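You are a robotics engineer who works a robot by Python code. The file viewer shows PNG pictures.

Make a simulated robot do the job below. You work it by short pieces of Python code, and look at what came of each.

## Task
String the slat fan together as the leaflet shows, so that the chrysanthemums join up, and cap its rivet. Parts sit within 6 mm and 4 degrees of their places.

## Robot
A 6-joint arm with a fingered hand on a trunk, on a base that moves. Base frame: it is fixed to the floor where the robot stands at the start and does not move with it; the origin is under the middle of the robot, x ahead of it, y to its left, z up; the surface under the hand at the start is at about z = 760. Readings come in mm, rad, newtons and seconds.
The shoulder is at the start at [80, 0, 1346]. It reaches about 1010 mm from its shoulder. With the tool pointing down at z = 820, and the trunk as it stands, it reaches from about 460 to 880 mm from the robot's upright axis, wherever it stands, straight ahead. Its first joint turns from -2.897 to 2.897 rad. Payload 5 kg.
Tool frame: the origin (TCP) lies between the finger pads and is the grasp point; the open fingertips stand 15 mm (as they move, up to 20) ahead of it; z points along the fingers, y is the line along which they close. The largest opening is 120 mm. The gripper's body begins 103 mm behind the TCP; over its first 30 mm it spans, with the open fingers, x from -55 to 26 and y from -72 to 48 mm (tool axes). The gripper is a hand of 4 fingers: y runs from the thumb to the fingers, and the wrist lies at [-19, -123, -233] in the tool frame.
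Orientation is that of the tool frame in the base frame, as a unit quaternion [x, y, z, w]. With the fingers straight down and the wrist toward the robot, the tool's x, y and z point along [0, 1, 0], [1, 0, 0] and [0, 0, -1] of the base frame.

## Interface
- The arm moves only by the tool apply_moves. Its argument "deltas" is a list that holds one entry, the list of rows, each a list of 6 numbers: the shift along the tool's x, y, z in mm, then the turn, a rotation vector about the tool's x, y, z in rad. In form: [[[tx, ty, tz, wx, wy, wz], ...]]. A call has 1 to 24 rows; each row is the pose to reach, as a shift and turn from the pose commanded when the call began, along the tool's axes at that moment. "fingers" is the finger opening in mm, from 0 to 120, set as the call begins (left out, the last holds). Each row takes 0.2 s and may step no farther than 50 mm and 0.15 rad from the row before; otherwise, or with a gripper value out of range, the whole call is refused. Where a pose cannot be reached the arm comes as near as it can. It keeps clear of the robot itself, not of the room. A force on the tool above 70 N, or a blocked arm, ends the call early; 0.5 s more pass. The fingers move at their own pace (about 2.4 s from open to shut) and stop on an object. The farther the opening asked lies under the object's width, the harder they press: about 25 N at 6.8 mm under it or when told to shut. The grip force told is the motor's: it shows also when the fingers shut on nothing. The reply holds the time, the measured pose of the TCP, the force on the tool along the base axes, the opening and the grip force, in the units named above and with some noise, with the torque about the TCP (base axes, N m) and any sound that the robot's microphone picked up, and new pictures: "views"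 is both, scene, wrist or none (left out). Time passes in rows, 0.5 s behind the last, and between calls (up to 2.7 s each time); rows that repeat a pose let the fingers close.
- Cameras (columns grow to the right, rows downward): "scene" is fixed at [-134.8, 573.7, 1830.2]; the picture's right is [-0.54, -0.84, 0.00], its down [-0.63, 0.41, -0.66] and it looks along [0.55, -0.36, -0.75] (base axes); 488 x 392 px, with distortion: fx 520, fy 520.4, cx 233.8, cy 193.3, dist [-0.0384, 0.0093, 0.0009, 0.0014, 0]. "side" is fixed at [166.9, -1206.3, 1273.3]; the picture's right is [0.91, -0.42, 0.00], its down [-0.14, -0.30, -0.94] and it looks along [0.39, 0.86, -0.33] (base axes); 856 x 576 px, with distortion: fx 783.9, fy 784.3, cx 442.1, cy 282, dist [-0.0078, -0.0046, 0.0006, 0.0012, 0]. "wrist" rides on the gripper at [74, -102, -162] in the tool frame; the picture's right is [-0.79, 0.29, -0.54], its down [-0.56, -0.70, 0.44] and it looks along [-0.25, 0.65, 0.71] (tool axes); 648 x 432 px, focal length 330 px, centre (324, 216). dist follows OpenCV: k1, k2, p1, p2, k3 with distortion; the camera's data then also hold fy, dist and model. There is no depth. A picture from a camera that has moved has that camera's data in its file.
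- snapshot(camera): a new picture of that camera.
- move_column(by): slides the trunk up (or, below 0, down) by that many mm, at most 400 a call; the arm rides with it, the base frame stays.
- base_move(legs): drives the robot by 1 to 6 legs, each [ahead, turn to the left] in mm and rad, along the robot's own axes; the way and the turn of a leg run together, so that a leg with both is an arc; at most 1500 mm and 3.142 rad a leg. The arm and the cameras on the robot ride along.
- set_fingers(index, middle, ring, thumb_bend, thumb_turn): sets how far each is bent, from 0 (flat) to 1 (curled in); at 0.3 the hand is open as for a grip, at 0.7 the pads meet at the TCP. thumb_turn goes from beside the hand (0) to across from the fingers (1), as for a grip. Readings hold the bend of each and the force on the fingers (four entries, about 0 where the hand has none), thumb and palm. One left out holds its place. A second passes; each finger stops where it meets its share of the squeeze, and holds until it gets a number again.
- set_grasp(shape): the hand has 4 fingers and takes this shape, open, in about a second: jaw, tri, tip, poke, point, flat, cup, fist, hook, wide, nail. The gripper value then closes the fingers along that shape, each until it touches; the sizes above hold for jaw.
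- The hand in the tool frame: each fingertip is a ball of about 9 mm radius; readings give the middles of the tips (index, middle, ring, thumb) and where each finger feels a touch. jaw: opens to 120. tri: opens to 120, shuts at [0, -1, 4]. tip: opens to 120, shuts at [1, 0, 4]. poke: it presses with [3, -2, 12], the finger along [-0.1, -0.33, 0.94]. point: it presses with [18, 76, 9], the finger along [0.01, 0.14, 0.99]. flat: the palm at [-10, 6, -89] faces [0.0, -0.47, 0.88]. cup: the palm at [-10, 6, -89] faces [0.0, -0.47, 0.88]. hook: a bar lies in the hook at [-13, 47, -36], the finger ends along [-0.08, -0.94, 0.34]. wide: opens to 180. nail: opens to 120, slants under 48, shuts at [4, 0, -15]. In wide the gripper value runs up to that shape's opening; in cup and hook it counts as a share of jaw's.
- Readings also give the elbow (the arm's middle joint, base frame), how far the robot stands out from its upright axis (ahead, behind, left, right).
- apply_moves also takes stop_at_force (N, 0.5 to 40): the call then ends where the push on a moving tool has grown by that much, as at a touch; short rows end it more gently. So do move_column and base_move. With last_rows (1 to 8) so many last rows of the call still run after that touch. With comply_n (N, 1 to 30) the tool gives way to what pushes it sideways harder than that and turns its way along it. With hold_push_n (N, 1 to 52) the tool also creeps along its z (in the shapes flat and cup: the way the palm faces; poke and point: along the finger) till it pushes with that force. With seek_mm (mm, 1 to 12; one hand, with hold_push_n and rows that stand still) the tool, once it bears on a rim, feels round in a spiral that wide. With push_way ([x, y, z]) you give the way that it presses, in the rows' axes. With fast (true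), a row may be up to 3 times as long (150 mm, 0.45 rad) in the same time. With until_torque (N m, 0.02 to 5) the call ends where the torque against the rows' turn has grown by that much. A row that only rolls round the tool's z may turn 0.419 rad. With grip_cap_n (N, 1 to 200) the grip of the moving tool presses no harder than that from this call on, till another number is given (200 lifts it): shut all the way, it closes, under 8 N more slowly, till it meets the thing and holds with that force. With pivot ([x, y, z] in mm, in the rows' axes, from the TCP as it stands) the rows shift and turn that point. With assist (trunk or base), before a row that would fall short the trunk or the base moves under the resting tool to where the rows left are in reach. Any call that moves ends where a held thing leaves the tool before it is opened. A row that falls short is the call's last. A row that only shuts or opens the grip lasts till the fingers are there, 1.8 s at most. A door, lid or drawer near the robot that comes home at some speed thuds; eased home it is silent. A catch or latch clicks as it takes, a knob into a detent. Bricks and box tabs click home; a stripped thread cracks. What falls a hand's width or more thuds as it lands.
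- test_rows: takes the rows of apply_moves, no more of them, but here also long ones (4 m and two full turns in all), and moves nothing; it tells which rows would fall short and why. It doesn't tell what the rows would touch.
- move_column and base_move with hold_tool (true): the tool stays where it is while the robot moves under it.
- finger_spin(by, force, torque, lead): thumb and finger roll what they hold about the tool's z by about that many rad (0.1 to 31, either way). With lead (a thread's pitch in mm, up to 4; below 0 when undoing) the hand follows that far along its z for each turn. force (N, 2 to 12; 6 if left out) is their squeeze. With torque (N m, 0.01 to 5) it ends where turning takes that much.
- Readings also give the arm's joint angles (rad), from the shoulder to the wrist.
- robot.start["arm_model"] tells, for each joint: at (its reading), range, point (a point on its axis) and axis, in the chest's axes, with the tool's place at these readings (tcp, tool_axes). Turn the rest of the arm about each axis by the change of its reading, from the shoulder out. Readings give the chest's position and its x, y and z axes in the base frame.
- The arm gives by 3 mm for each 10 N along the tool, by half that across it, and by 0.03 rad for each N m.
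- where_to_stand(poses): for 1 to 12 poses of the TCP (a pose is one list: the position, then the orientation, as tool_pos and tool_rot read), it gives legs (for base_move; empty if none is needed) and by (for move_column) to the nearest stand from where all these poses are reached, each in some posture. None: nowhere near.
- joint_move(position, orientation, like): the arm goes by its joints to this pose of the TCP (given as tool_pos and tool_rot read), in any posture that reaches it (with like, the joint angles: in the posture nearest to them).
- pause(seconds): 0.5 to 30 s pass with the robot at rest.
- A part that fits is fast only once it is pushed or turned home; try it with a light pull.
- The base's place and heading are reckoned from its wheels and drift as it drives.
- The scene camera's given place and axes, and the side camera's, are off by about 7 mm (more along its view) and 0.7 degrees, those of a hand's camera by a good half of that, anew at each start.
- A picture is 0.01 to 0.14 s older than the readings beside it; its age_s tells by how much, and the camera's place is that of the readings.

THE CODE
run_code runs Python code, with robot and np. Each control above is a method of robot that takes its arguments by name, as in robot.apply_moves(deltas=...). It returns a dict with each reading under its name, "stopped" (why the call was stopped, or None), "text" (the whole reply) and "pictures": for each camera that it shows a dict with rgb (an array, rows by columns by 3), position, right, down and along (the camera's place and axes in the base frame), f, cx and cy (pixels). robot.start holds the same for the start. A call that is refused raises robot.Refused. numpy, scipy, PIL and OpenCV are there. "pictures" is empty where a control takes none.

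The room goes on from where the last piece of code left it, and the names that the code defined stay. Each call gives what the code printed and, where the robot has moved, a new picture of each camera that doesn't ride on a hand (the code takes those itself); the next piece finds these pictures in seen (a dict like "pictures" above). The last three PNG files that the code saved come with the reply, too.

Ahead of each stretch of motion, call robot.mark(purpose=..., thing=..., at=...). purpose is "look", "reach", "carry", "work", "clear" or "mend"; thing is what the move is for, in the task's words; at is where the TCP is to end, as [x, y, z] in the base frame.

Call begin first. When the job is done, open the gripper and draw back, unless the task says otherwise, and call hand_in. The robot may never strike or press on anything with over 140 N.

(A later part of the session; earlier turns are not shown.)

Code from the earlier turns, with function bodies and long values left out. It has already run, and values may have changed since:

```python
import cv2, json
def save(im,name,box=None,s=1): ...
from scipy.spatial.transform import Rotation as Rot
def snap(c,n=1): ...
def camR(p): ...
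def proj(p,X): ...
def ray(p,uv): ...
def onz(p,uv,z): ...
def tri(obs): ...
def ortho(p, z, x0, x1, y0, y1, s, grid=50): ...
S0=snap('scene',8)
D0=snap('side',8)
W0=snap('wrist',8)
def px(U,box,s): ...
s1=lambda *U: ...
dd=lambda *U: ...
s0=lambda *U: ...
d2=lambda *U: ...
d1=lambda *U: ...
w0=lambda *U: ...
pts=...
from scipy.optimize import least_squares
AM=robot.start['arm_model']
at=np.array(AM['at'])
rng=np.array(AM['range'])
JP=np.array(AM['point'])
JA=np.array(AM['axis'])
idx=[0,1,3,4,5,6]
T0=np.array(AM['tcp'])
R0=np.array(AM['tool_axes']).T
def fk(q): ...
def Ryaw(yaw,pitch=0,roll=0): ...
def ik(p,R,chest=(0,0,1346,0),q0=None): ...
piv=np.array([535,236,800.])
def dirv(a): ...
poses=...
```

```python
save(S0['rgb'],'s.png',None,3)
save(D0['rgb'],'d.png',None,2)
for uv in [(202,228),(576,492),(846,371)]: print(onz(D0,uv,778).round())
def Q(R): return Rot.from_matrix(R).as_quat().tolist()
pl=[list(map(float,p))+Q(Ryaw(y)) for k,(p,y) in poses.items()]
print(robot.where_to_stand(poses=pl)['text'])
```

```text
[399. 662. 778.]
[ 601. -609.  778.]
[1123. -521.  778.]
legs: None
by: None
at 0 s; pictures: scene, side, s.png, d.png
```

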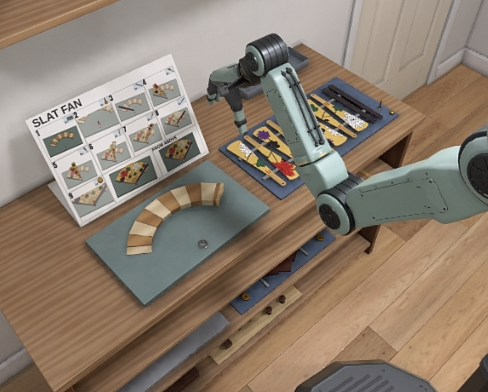

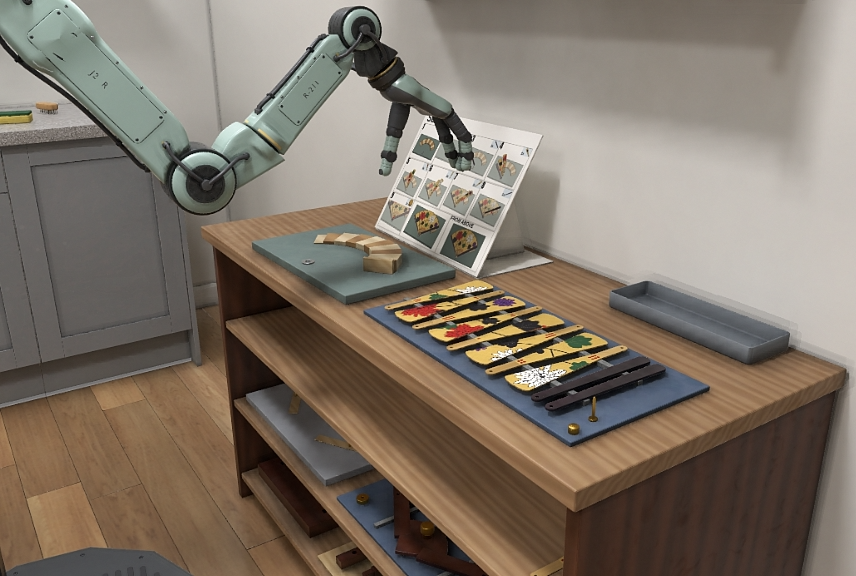

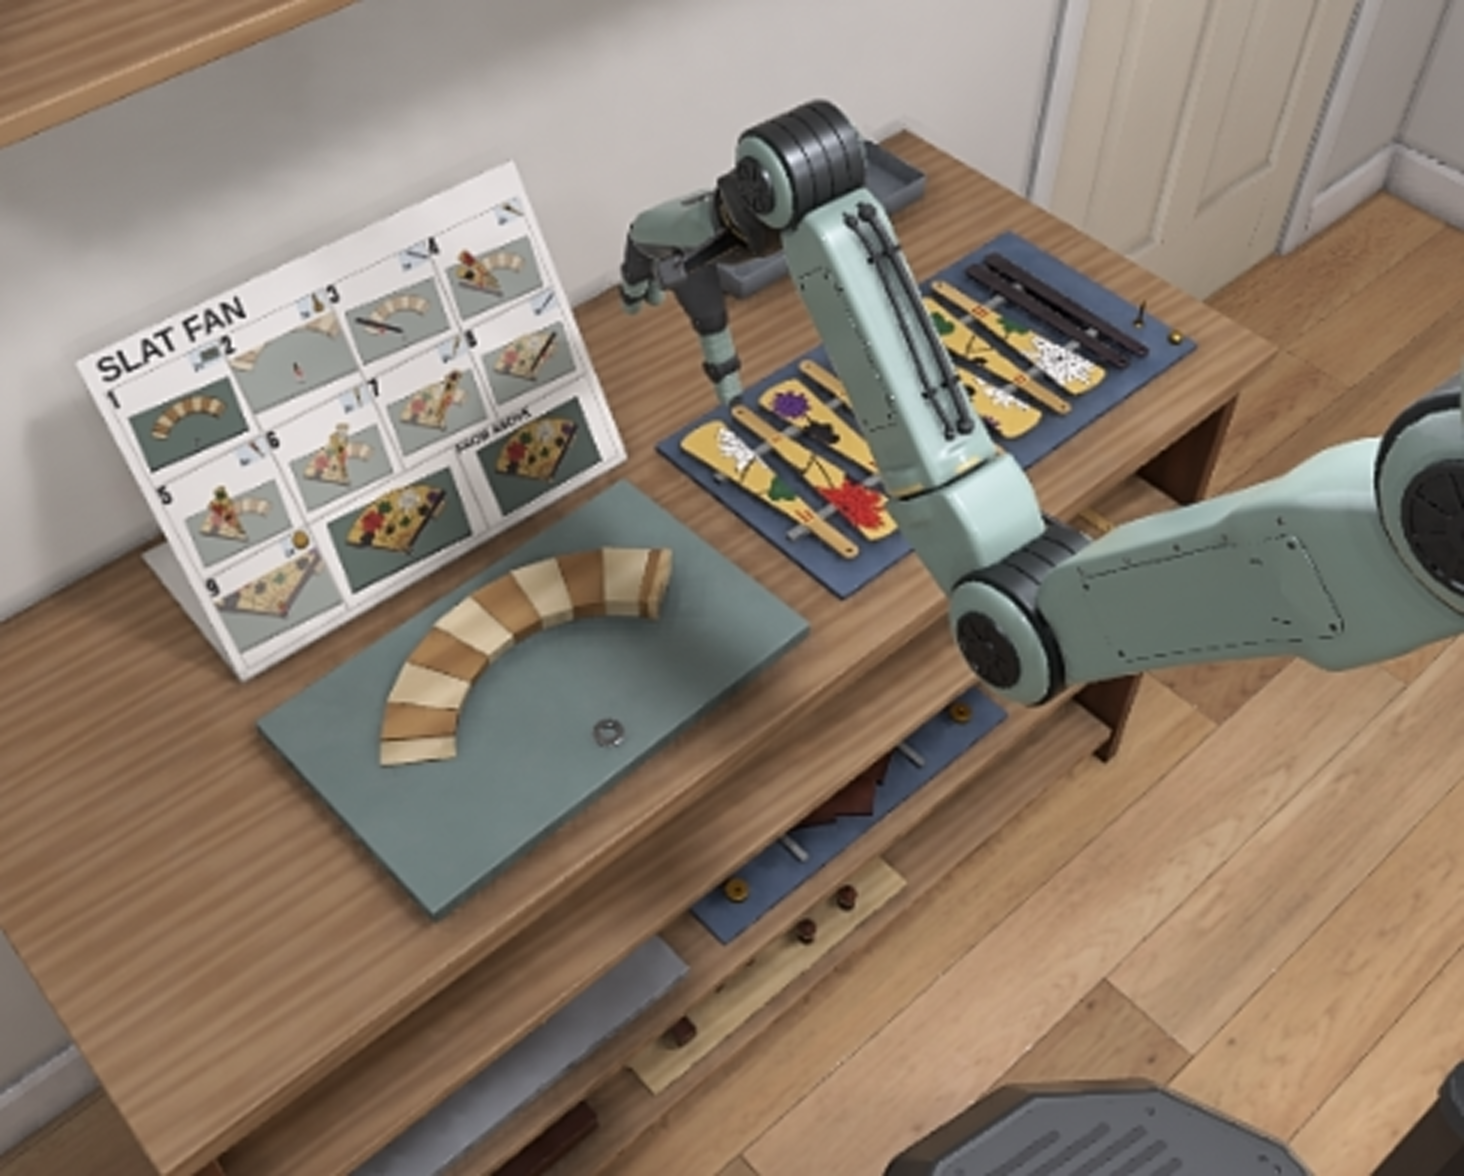

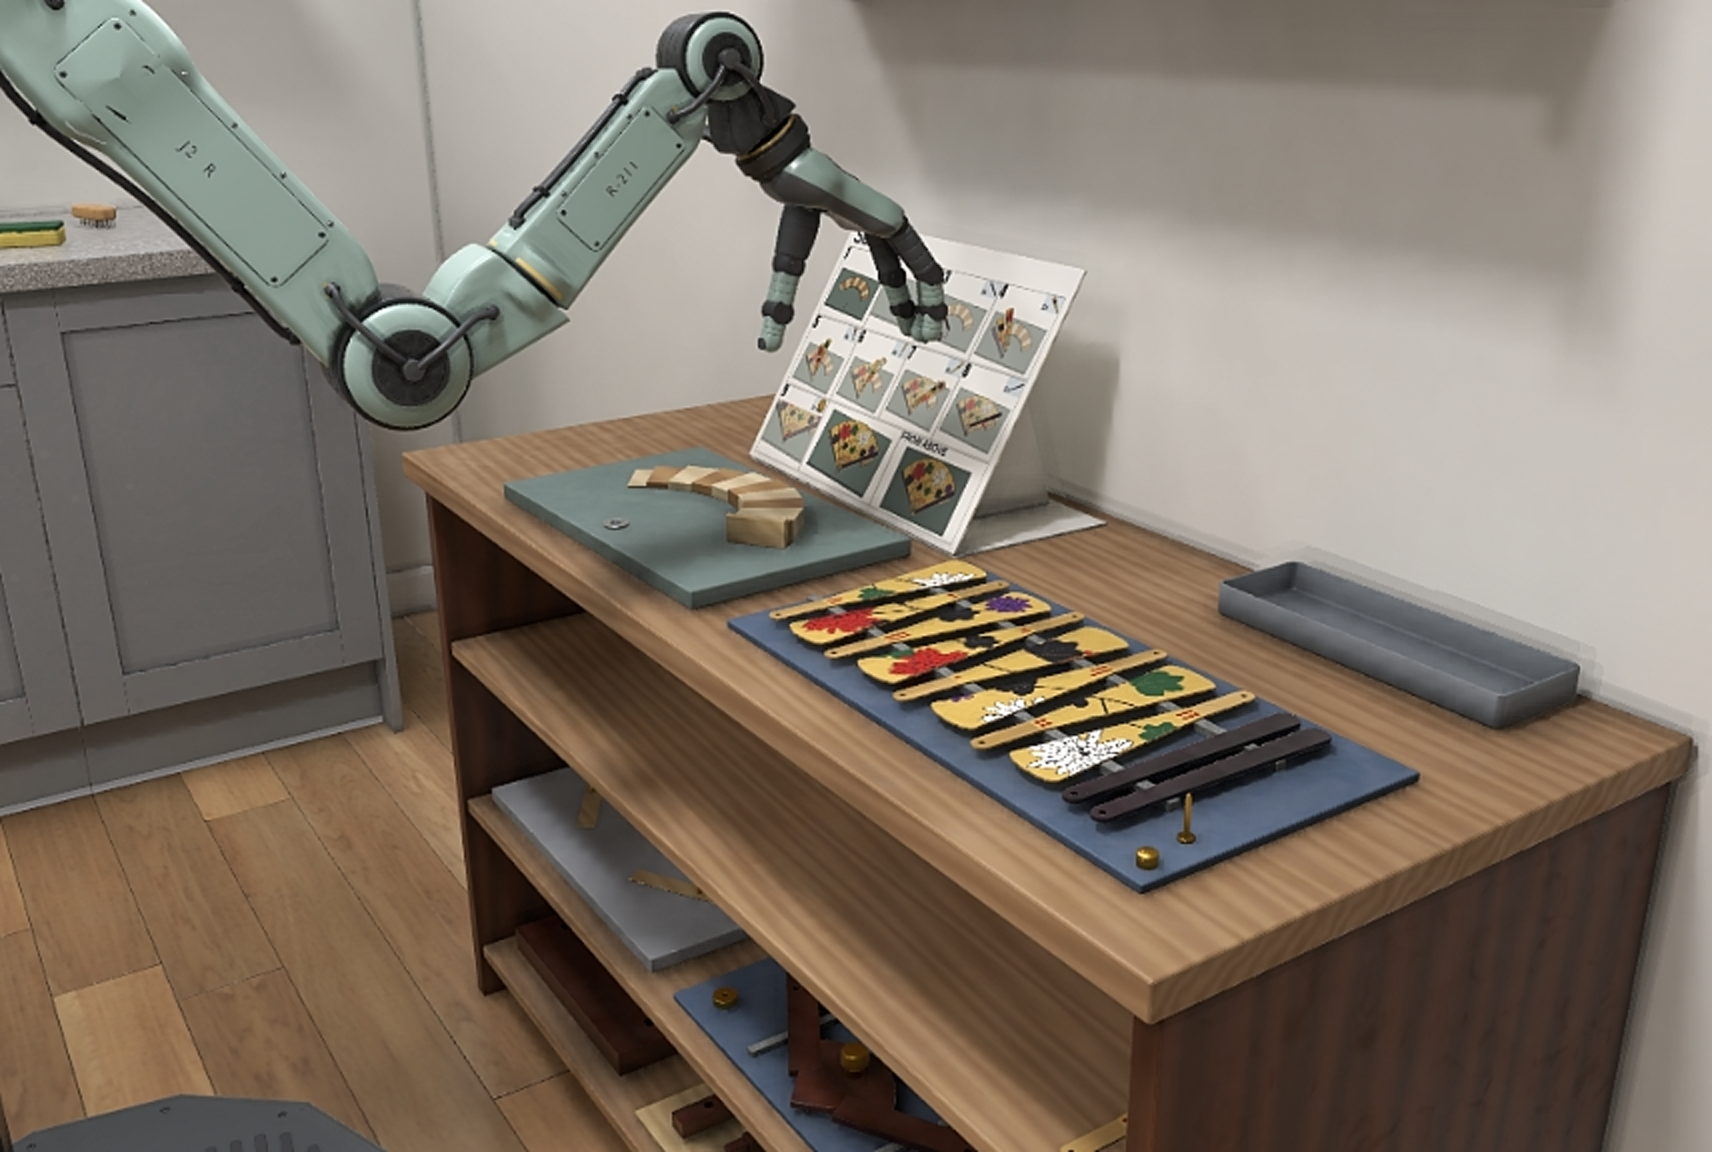

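```python
for z in (250,300,350):
    print(z,[onz(S0,np.array(u)/3,z)[:2].round() for u in [(900,1160),(1020,1084),(1150,1080),(1290,1150)]],[onz(D0,np.array(u)/2,z)[:2].round() for u in [(20,1135),(185,1095),(325,1112),(385,1150)]])
# wall shelf
print(tri([(S0,np.array([0,145])/3),(D0,np.array([850,0])/2)]))
for z in (1300,1350,1400): print(z,onz(S0,np.array([0,145])/3,z).round(),onz(S0,np.array([355,0])/3,z).round(),onz(D0,np.array([850,0])/2,z-0).round())
import itertools
def okz(p,R,b,zs=(1200,1250,1300,1346,1400,1450,1500)):
    out=[]
    for z in zs:
        q,e=ik(p,R,(b[0],b[1],z,b[2]))
        if e<0.5 and q[2]>0.35 and abs(q[4])<1.97: out.append(z)
    return out
for b in [(150,-130,0),(180,-130,0),(180,-160,0),(200,-100,0)]:
    print(b)
    for k in ['g2','g1','E1','A5','H6','pg1','p1','p4','pg2']:
        p,y=poses[k]; print('  ',k,okz(p,Ryaw(y),b))
```

```text
250 [array([258.,  81.]), array([254., -75.]), array([ 182., -193.]), array([  48., -262.])] [array([-75., 273.]), array([ 73., 272.]), array([199., 186.]), array([245., 105.])]
300 [array([246.,  96.]), array([241., -54.]), array([ 172., -169.]), array([  42., -235.])] [array([-64., 201.]), array([ 78., 200.]), array([197., 118.]), array([241.,  41.])]
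350 [array([233., 112.]), array([229., -34.]), array([ 162., -144.]), array([  36., -209.])] [array([-52., 129.]), array([ 82., 127.]), array([196.,  50.]), array([237., -23.])]
(array([ 886.05056117,  477.67176127, 1266.28602121]), [array([ -2.5, -12.5]), array([-5.7, 10. ])])
1300 [ 780.  491. 1300.] [ 821.  238. 1300.] [1583. 2047. 1300.]
1350 [ 694.  499. 1350.] [ 731.  270. 1350.] [4235. 8140. 1350.]
1400 [ 608.  507. 1400.] [ 641.  301. 1400.] [ 6887. 14233.  1400.]
(150, -130, 0)
   g2 [1250]
   g1 [1300]
   E1 [1400, 1450, 1500]
   A5 [1346, 1400, 1450, 1500]
   H6 [1200, 1250, 1300, 1346, 1400, 1450, 1500]
   pg1 [1300, 1346, 1400]
   p1 [1300, 1346, 1400]
   p4 [1200, 1250, 1300, 1346, 1400, 1450, 1500]
   pg2 [1200, 1250, 1300, 1346, 1400, 1450, 1500]
(180, -130, 0)
   g2 [1300]
   g1 [1346]
   E1 [1400, 1450, 1500]
   A5 [1346, 1400, 1450, 1500]
   H6 [1200, 1250, 1300, 1346, 1400, 1450, 1500]
   pg1 [1300, 1346, 1400, 1450]
   p1 [1300, 1346, 1400, 1450]
   p4 [1200, 1250, 1300, 1346, 1400, 1450, 1500]
   pg2 [1200, 1250, 1300, 1346, 1400, 1450, 1500]
(180, -160, 0)
   g2 [1346]
   g1 [1346]
   E1 [1400, 1450, 1500]
   A5 [1346, 1400, 1450, 1500]
   H6 [1200, 1250, 1300, 1346, 1400, 1450, 1500]
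   pg1 [1300, 1346, 1400]
   p1 [1250, 1300, 1346, 1400, 1450]
   p4 [1200, 1250, 1300, 1346, 1400, 1450, 1500]
   pg2 [1200, 1250, 1300, 1346, 1400, 1450, 1500]
(200, -100, 0)
   g2 [1300]
   g1 [1346]
   E1 [1450, 1500]
   A5 [1400, 1450, 1500]
   H6 [1200, 1250, 1300, 1346, 1400, 1450, 1500]
   pg1 [1346, 1400, 1450, 1500]
   p1 [1346, 1400, 1450, 1500]
   p4 [1250, 1300, 1346, 1400, 1450, 1500]
   pg2 [1200, 1250, 1300, 1346, 1400, 1450, 1500]
at 0 s; pictures: none, as the robot has not moved
```

```python
def endpose(legs):
    x=y=h=0
    for s,t in legs:
        c=s if abs(t)<1e-6 else s*2*np.sin(t/2)/t
        x+=c*np.cos(h+t/2); y+=c*np.sin(h+t/2); h+=t
    return x,y,h
legs=[[0,-0.78],[140,0],[95,0.70]]
print(endpose(legs))
robot.mark(purpose='reach',thing='rivet',at=[694,-499,860])
r=robot.base_move(legs=legs,hold_tool=True)
print(r['text'])
```

```text
(np.float64(184.1273937459582), np.float64(-137.25822724174668), -0.08000000000000007)
time: 15.9
tool_pos: [710.8, 54.9, 992.8]
tool_rot: [0.709, 0.706, -0.001, -0.001]
wrist_force: [-0.3, 0.1, -0.5]
wrist_torque: [0.01, 0.02, 0.02]
gripper_width: 119.8
gripper_force: 0.1
shape: jaw
bend: [0.3, 0.3, 0.3, 0.3, 0.97]
finger forces: [0.0, 0.0, 0.0, 0.0, 0.0, 0.1]
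fingertips: [[8.4, 68.5, 4.2], [-13.6, 69.2, 5.0], [-36.5, 69.0, 0.2], [-0.4, -69.9, 1.6]]
joint angles: [-0.588, 0.281, 0.0, 2.267, -0.328, -1.951, 0.304]
elbow: [397.2, -70.1, 965.6]
trunk travel left (down, up): [-625.0, 215.0]
robot x, y, heading: [185.7, -138.9, -0.071]
stands out: [604.0, 296.0, 338.0, 338.0]
chest position: [183.3, -142.5, 1345.3]
chest axes: [[0.9974, -0.0715, 0.0], [0.0715, 0.9974, -0.0002], [0.0, 0.0002, 1.0]]
at 16 s; pictures: scene, side
```

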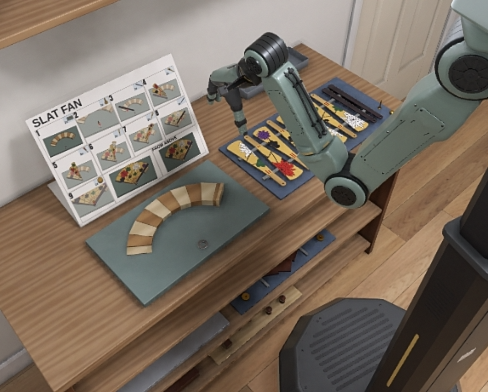

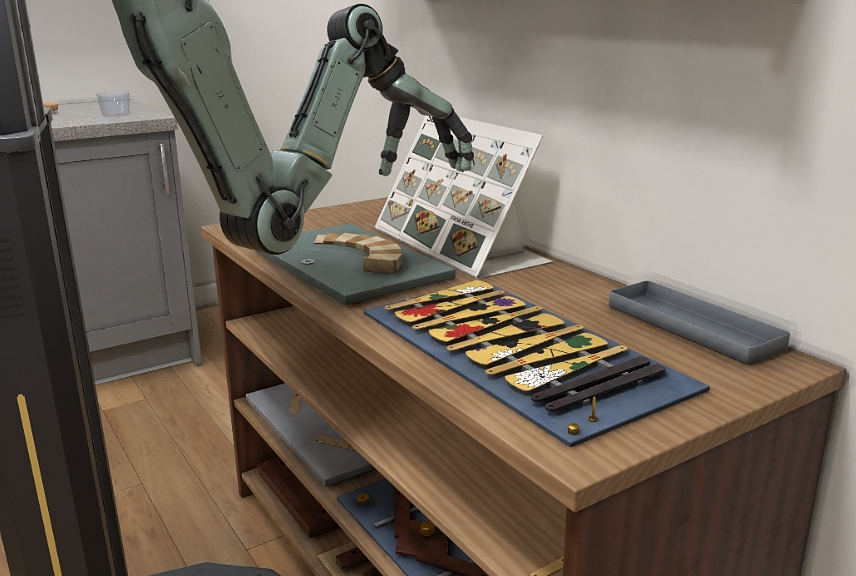

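```python
from scipy.spatial.transform import Slerp
from scipy.interpolate import CubicSpline, PchipInterpolator
class St: pass
st=St()
def upd(r):
    st.r=r; st.p=np.array(r['tool_pos'],float); st.R=Rot.from_quat(r['tool_rot']).as_matrix(); return r
def resync(): st.cp=st.p.copy(); st.cR=st.R.copy()
upd(r); resync()
def yawof(R): return np.degrees(np.arctan2(R[1,0],R[0,0]))
def brief(r):
    print('t',r['time'],'pos',r['tool_pos'],'yaw %.2f'%yawof(Rot.from_quat(r['tool_rot']).as_matrix()),'z-axis',Rot.from_quat(r['tool_rot']).as_matrix()[:,2].round(4),'F',r['wrist_force'],'w',r['gripper_width'],'gf',r['gripper_force'],'ff',r['finger forces'],'stop',r['stopped'],'chestz',r['chest position'][2],'q',r['joint angles'])
    for l in r['text'].split('\n'):
        if l.split(':')[0] not in ('time','tool_pos','tool_rot','wrist_force','wrist_torque','gripper_width','gripper_force','shape','bend','finger forces','fingertips','joint angles','elbow','trunk travel left (down, up)','robot x, y, heading','stands out','chest position','chest axes'): print('   ',l)
def torows(poses):
    return [list(map(float,np.r_[st.cR.T@(np.array(p)-st.cp),Rot.from_matrix(st.cR.T@R).as_rotvec()])) for p,R in poses]
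def send(poses,quiet=False,**kw):
    rows=torows(poses)
    r=upd(robot.apply_moves(deltas=[rows],**kw))
    if r['stopped'] or kw.get('hold_push_n'): resync()
    else: st.cp=np.array(poses[-1][0],float); st.cR=poses[-1][1].copy()
    if not quiet: brief(r)
    return r
def path(wps,vmax=42,wmax=0.135,nmin=2,start=None):
    # smooth path from the commanded pose through waypoints (pos,R), eased at both ends
    p0,R0_=start if start is not None else (st.cp,st.cR)
    ps=np.array([p0]+[w[0] for w in wps],float); Rs=Rot.from_matrix([R0_]+[w[1] for w in wps])
    d=[max(np.linalg.norm(ps[i+1]-ps[i])/vmax,(Rs[i].inv()*Rs[i+1]).magnitude()/wmax,1e-3) for i in range(len(ps)-1)]
    t=np.r_[0,np.cumsum(d)]; sp=PchipInterpolator(t,ps); sl=Slerp(t,Rs)
    tt=np.linspace(0,t[-1],600); PP=sp(tt); RR=sl(tt)
    c=np.r_[0,np.cumsum(np.maximum(np.linalg.norm(np.diff(PP,axis=0),axis=1)/vmax,(RR[:-1].inv()*RR[1:]).magnitude()/wmax))]+np.arange(600)*1e-9
    n=max(nmin,int(np.ceil(c[-1]+1.6)))
    w=np.ones(n); 
    if n>=4: w[0]=w[-1]=.4; w[1]=w[-2]=.8
    elif n==3: w[0]=w[-1]=.5
    u=np.interp(np.cumsum(w)/w.sum()*c[-1],c,tt); u[-1]=t[-1]
    return [(sp(x),sl(x).as_matrix()) for x in u]
def go(wps,vmax=42,wmax=0.135,nmin=2,**kw):
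    ps=path(wps,vmax,wmax,nmin); 
    k=int(np.ceil(len(ps)/24)); m=int(np.ceil(len(ps)/k))
    for i in range(k):
        r=send(ps[i*m:(i+1)*m],**kw)
        if r['stopped']: break
    return r
def wsnap(n=3):
    ims=[];ps=[];qs=[];cp=[];cR=[]
    for i in range(n):
        r=robot.snapshot(camera='wrist'); p=r['pictures']['wrist']; ims.append(p['rgb'].astype(float)); cp.append(p['position']); cR.append(camR(p))
    p=dict(p); p['rgb']=np.clip(np.mean(ims,0)+.5,0,255).astype(np.uint8)
    p['position']=np.mean(cp,0); Rm=Rot.from_matrix(cR).mean().as_matrix(); p['right'],p['down'],p['along']=Rm
    p['tp']=st.p.copy(); p['tR']=st.R.copy(); p['tips']=np.array(st.r['fingertips']); p['sd']=np.std(cp,0)
    return p
V={}
V['a']=wsnap(); print(V['a']['position'],V['a']['sd'])
print(robot.snapshot(camera='wrist')['text'])
robot.mark(purpose='reach',thing='rivet',at=[694,-499,860])
upd(robot.set_grasp(shape='nail')); print(st.r['fingertips'])
go([([715,-60,975],Ryaw(90)),([715,-230,915],Ryaw(90))],fingers=30)
print(st.r['fingertips'])
V['b']=wsnap(); Db=snap('side',4); Sb=snap('scene',4)
save(V['b']['rgb'],'w.png',s=2)
c=proj(Db,st.p).astype(int); save(Db['rgb'],'d.png',(c[0]-90,c[1]-120,c[0]+70,c[1]+30),7)
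```

```text
[ 608.6  131.7 1154.5] [0. 0. 0.]
taken
[[0.8, 63.1, 5.1], [-12.8, -3.3, -49.6], [-33.6, -9.2, -63.4], [0.0, -69.8, 2.6]]
t 19.1 pos [714.1, -229.7, 915.5] yaw 89.84 z-axis [-0.0014  0.0014 -1.    ] F [0.0, -0.1, 0.5] w 30.5 gf 0.0 ff [0.0, 0.0, 0.1, 0.1, 0.0, 0.0] stop None chestz 1345.3 q [0.23, 0.075, 0.0, 2.251, 0.18, -1.703, -0.216]
    joints allow a turn about the tool's z of: [1.222, -0.873]
[[4.0, 24.3, -14.1], [-10.9, -5.1, -55.2], [-32.9, -7.8, -66.0], [3.5, -24.9, -15.4]]
at 19 s; pictures: scene, side, w.png, d.png
```

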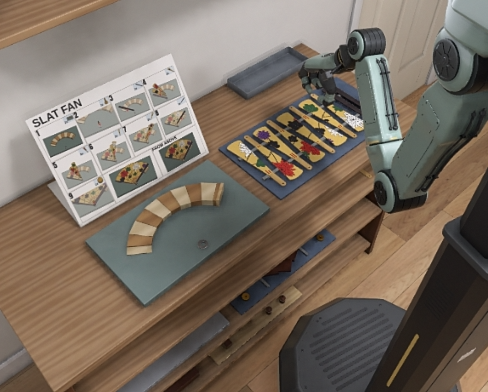

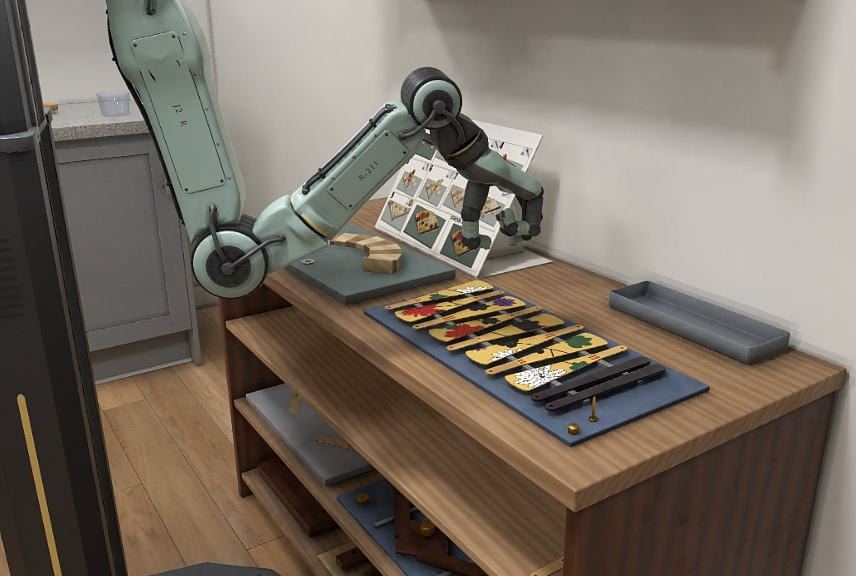

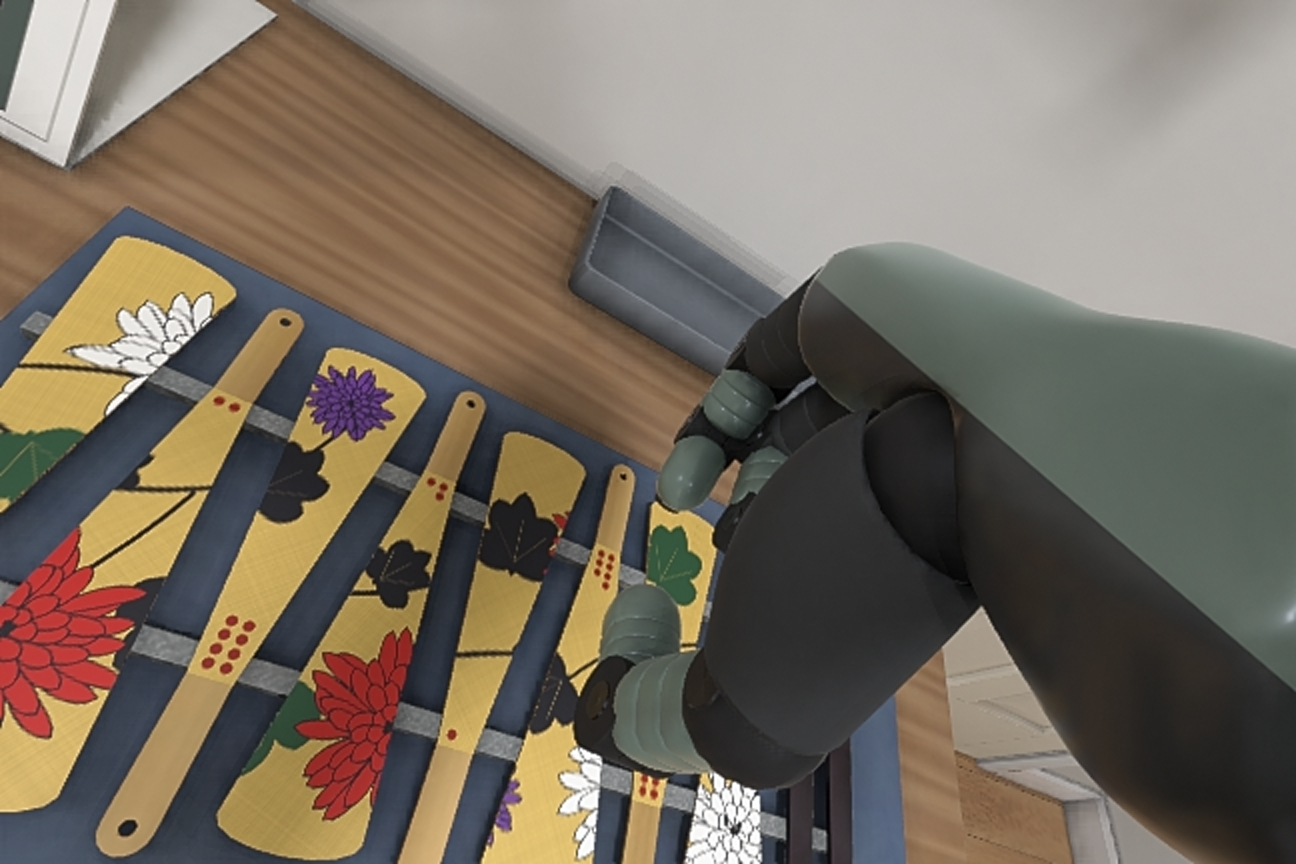

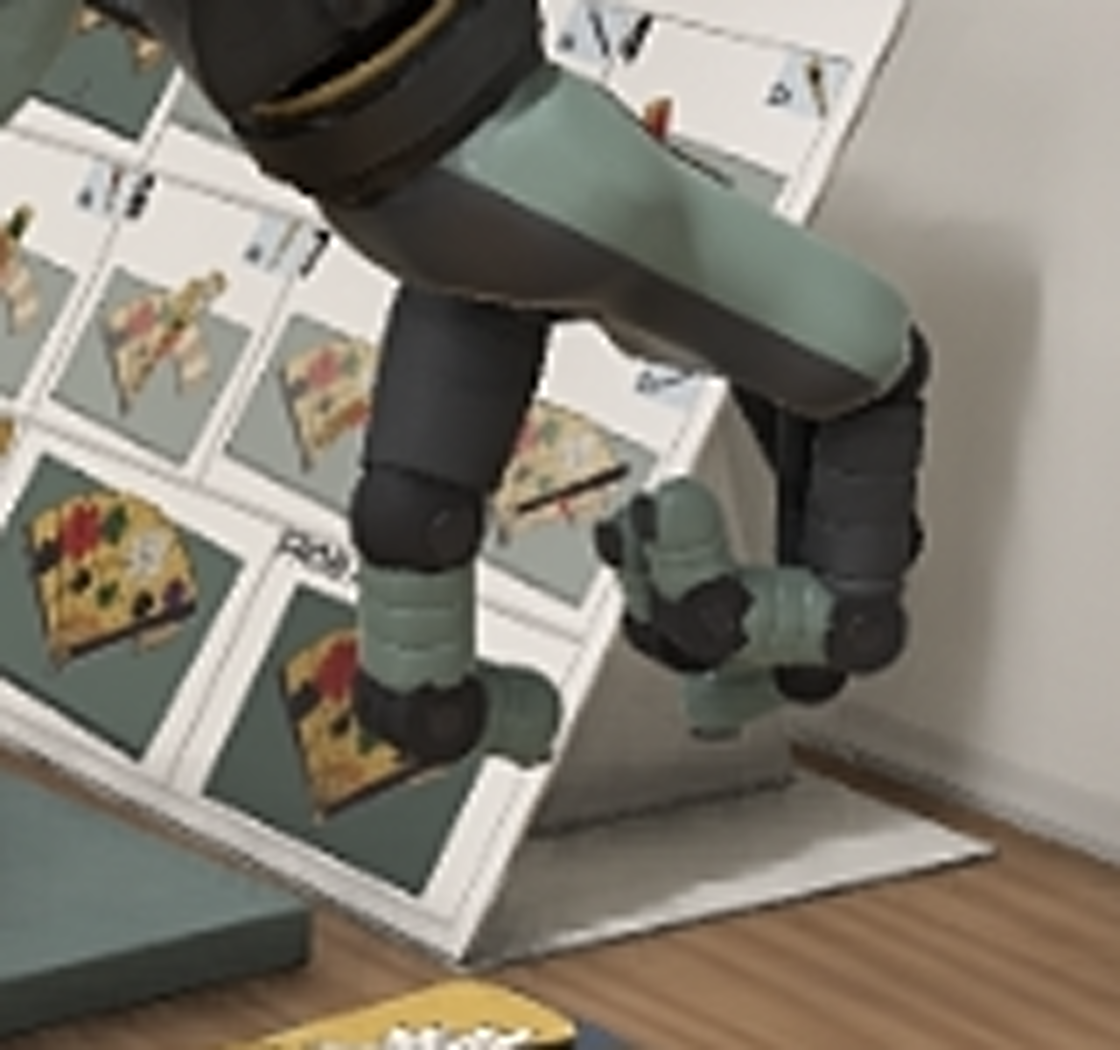

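```python
robot.mark(purpose='reach',thing='rivet',at=[680,-470,868])
upd(robot.set_grasp(shape='tip')); print(st.r['fingertips'])
go([([690,-380,890],Ryaw(65)),([672,-478,868],Ryaw(45))],fingers=30)
print(st.r['fingertips'])
V['c']=wsnap(); Dc=snap('side',4); Sc=snap('scene',4)
save(V['c']['rgb'],'w.png',s=2)
c=proj(Dc,st.p).astype(int); save(Dc['rgb'],'d.png',(c[0]-90,c[1]-110,c[0]+90,c[1]+90),6)
```

```text
[[-0.3, 67.9, 3.1], [-12.2, -4.2, -54.7], [-33.7, -7.9, -65.2], [1.1, -68.2, 2.6]]
t 22.1 pos [671.7, -477.6, 867.7] yaw 45.03 z-axis [-0.0011 -0.0026 -1.    ] F [-0.3, 0.2, 0.9] w 29.3 gf 0.1 ff [0.0, 0.0, 0.0, 0.0, 0.1, 0.0] stop None chestz 1345.3 q [0.627, 0.138, 0.0, 2.009, -0.052, -1.503, 0.07]
    joints allow a turn about the tool's z of: [1.222, -1.571]
[[1.1, 21.0, 4.9], [-12.4, -3.8, -57.3], [-33.7, -8.4, -65.8], [0.2, -25.2, 2.8]]
at 22 s; pictures: scene, side, w.png, d.png
```

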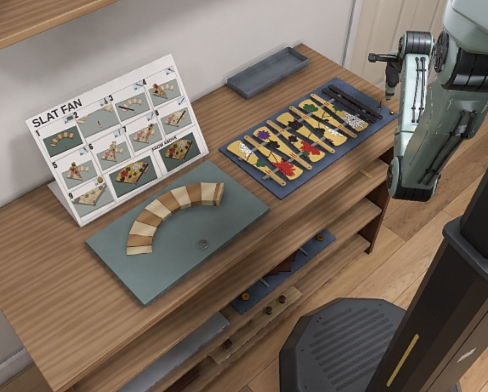

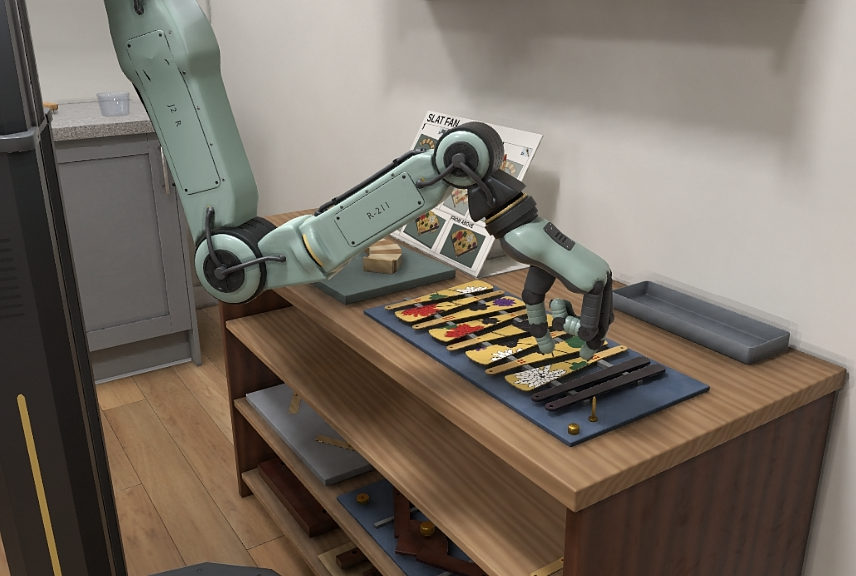

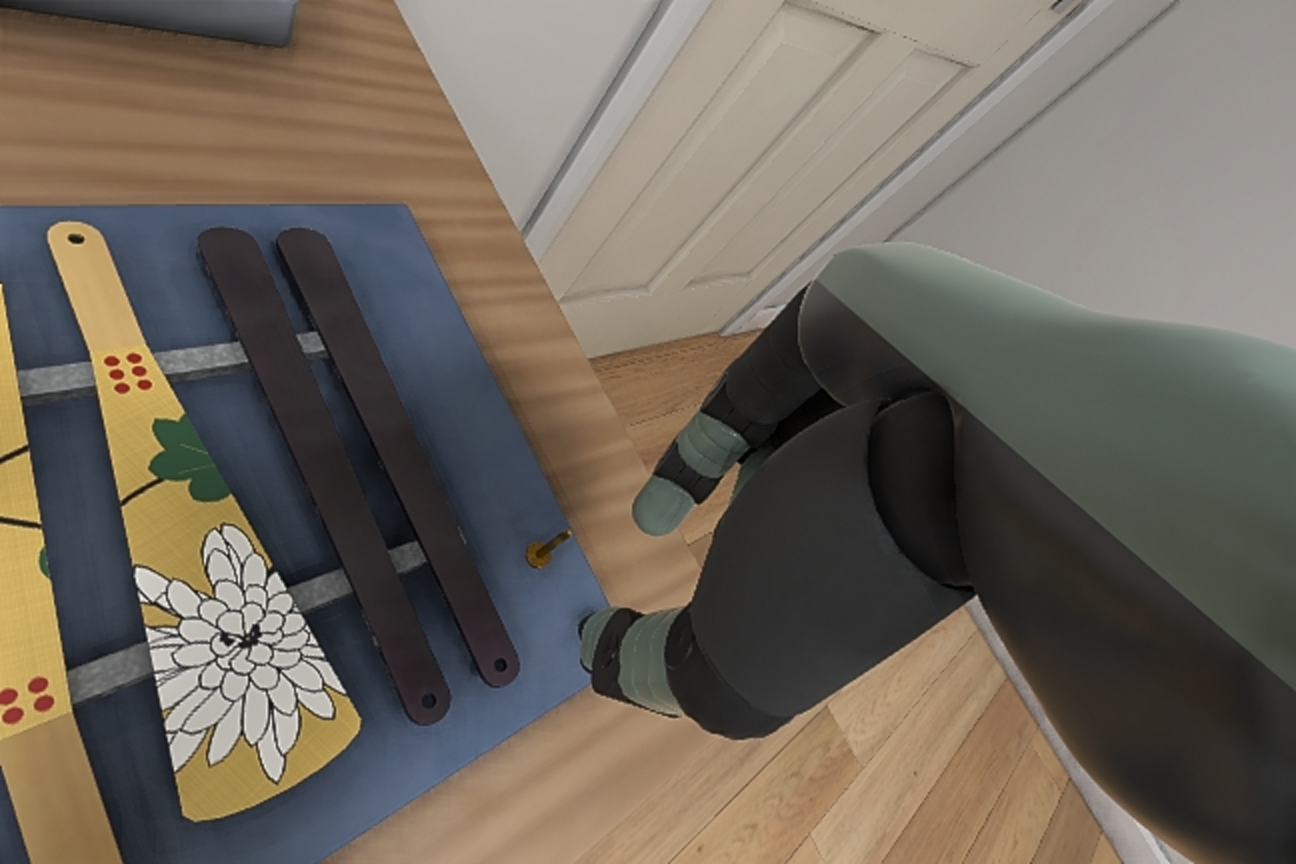

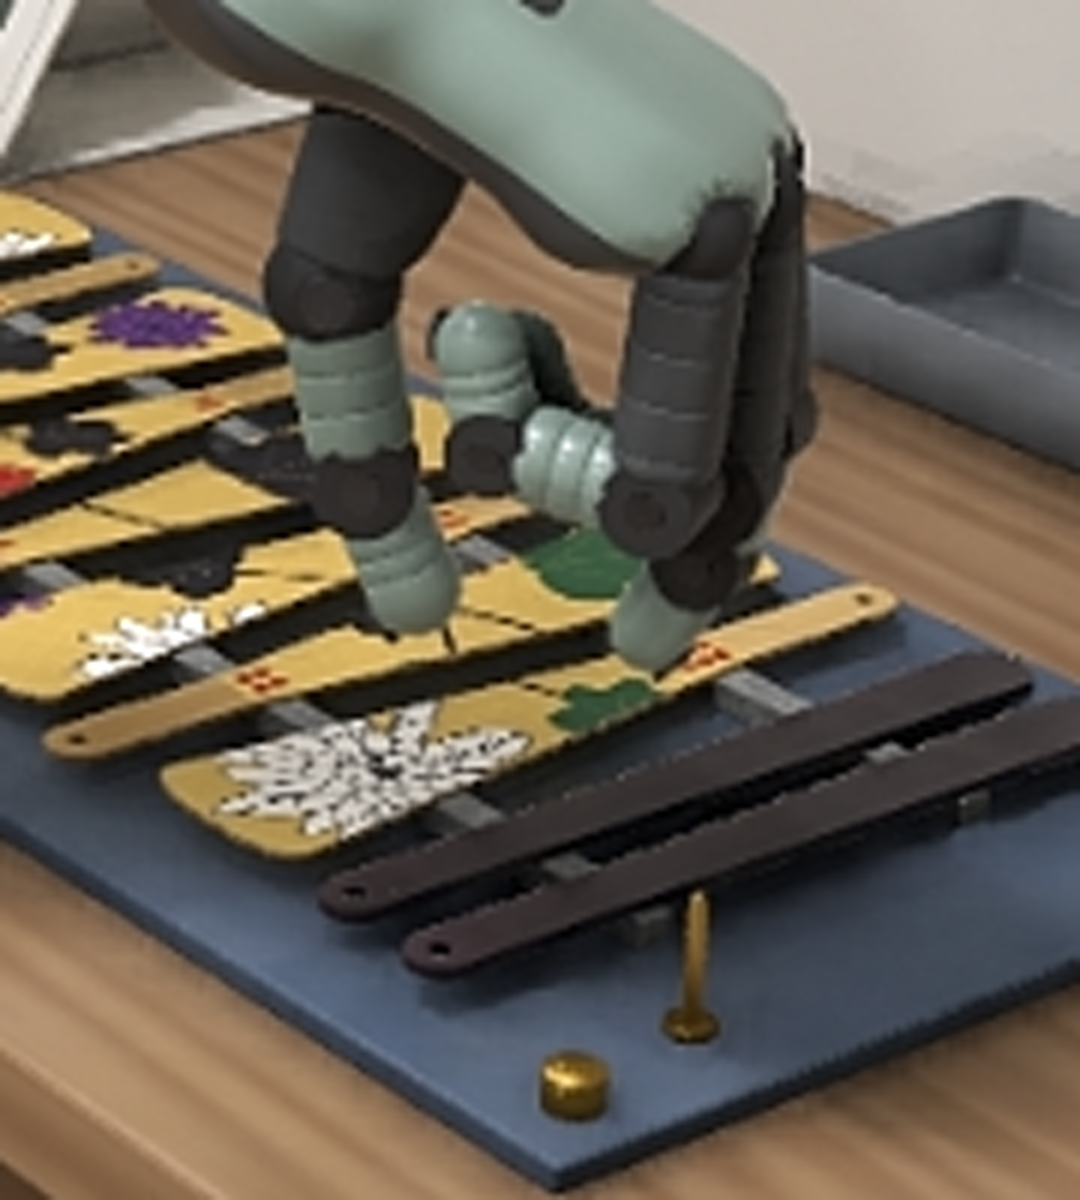

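```python
save(V['c']['rgb'],'w1.png',(190,230,360,380),8)
save(V['a']['rgb'],'w2.png',(220,250,560,432),4)
save(Sc['rgb'],'s1.png',(210,60,410,210),7)
```

```text
at 22 s; pictures: w1.png, w2.png, s1.png
```

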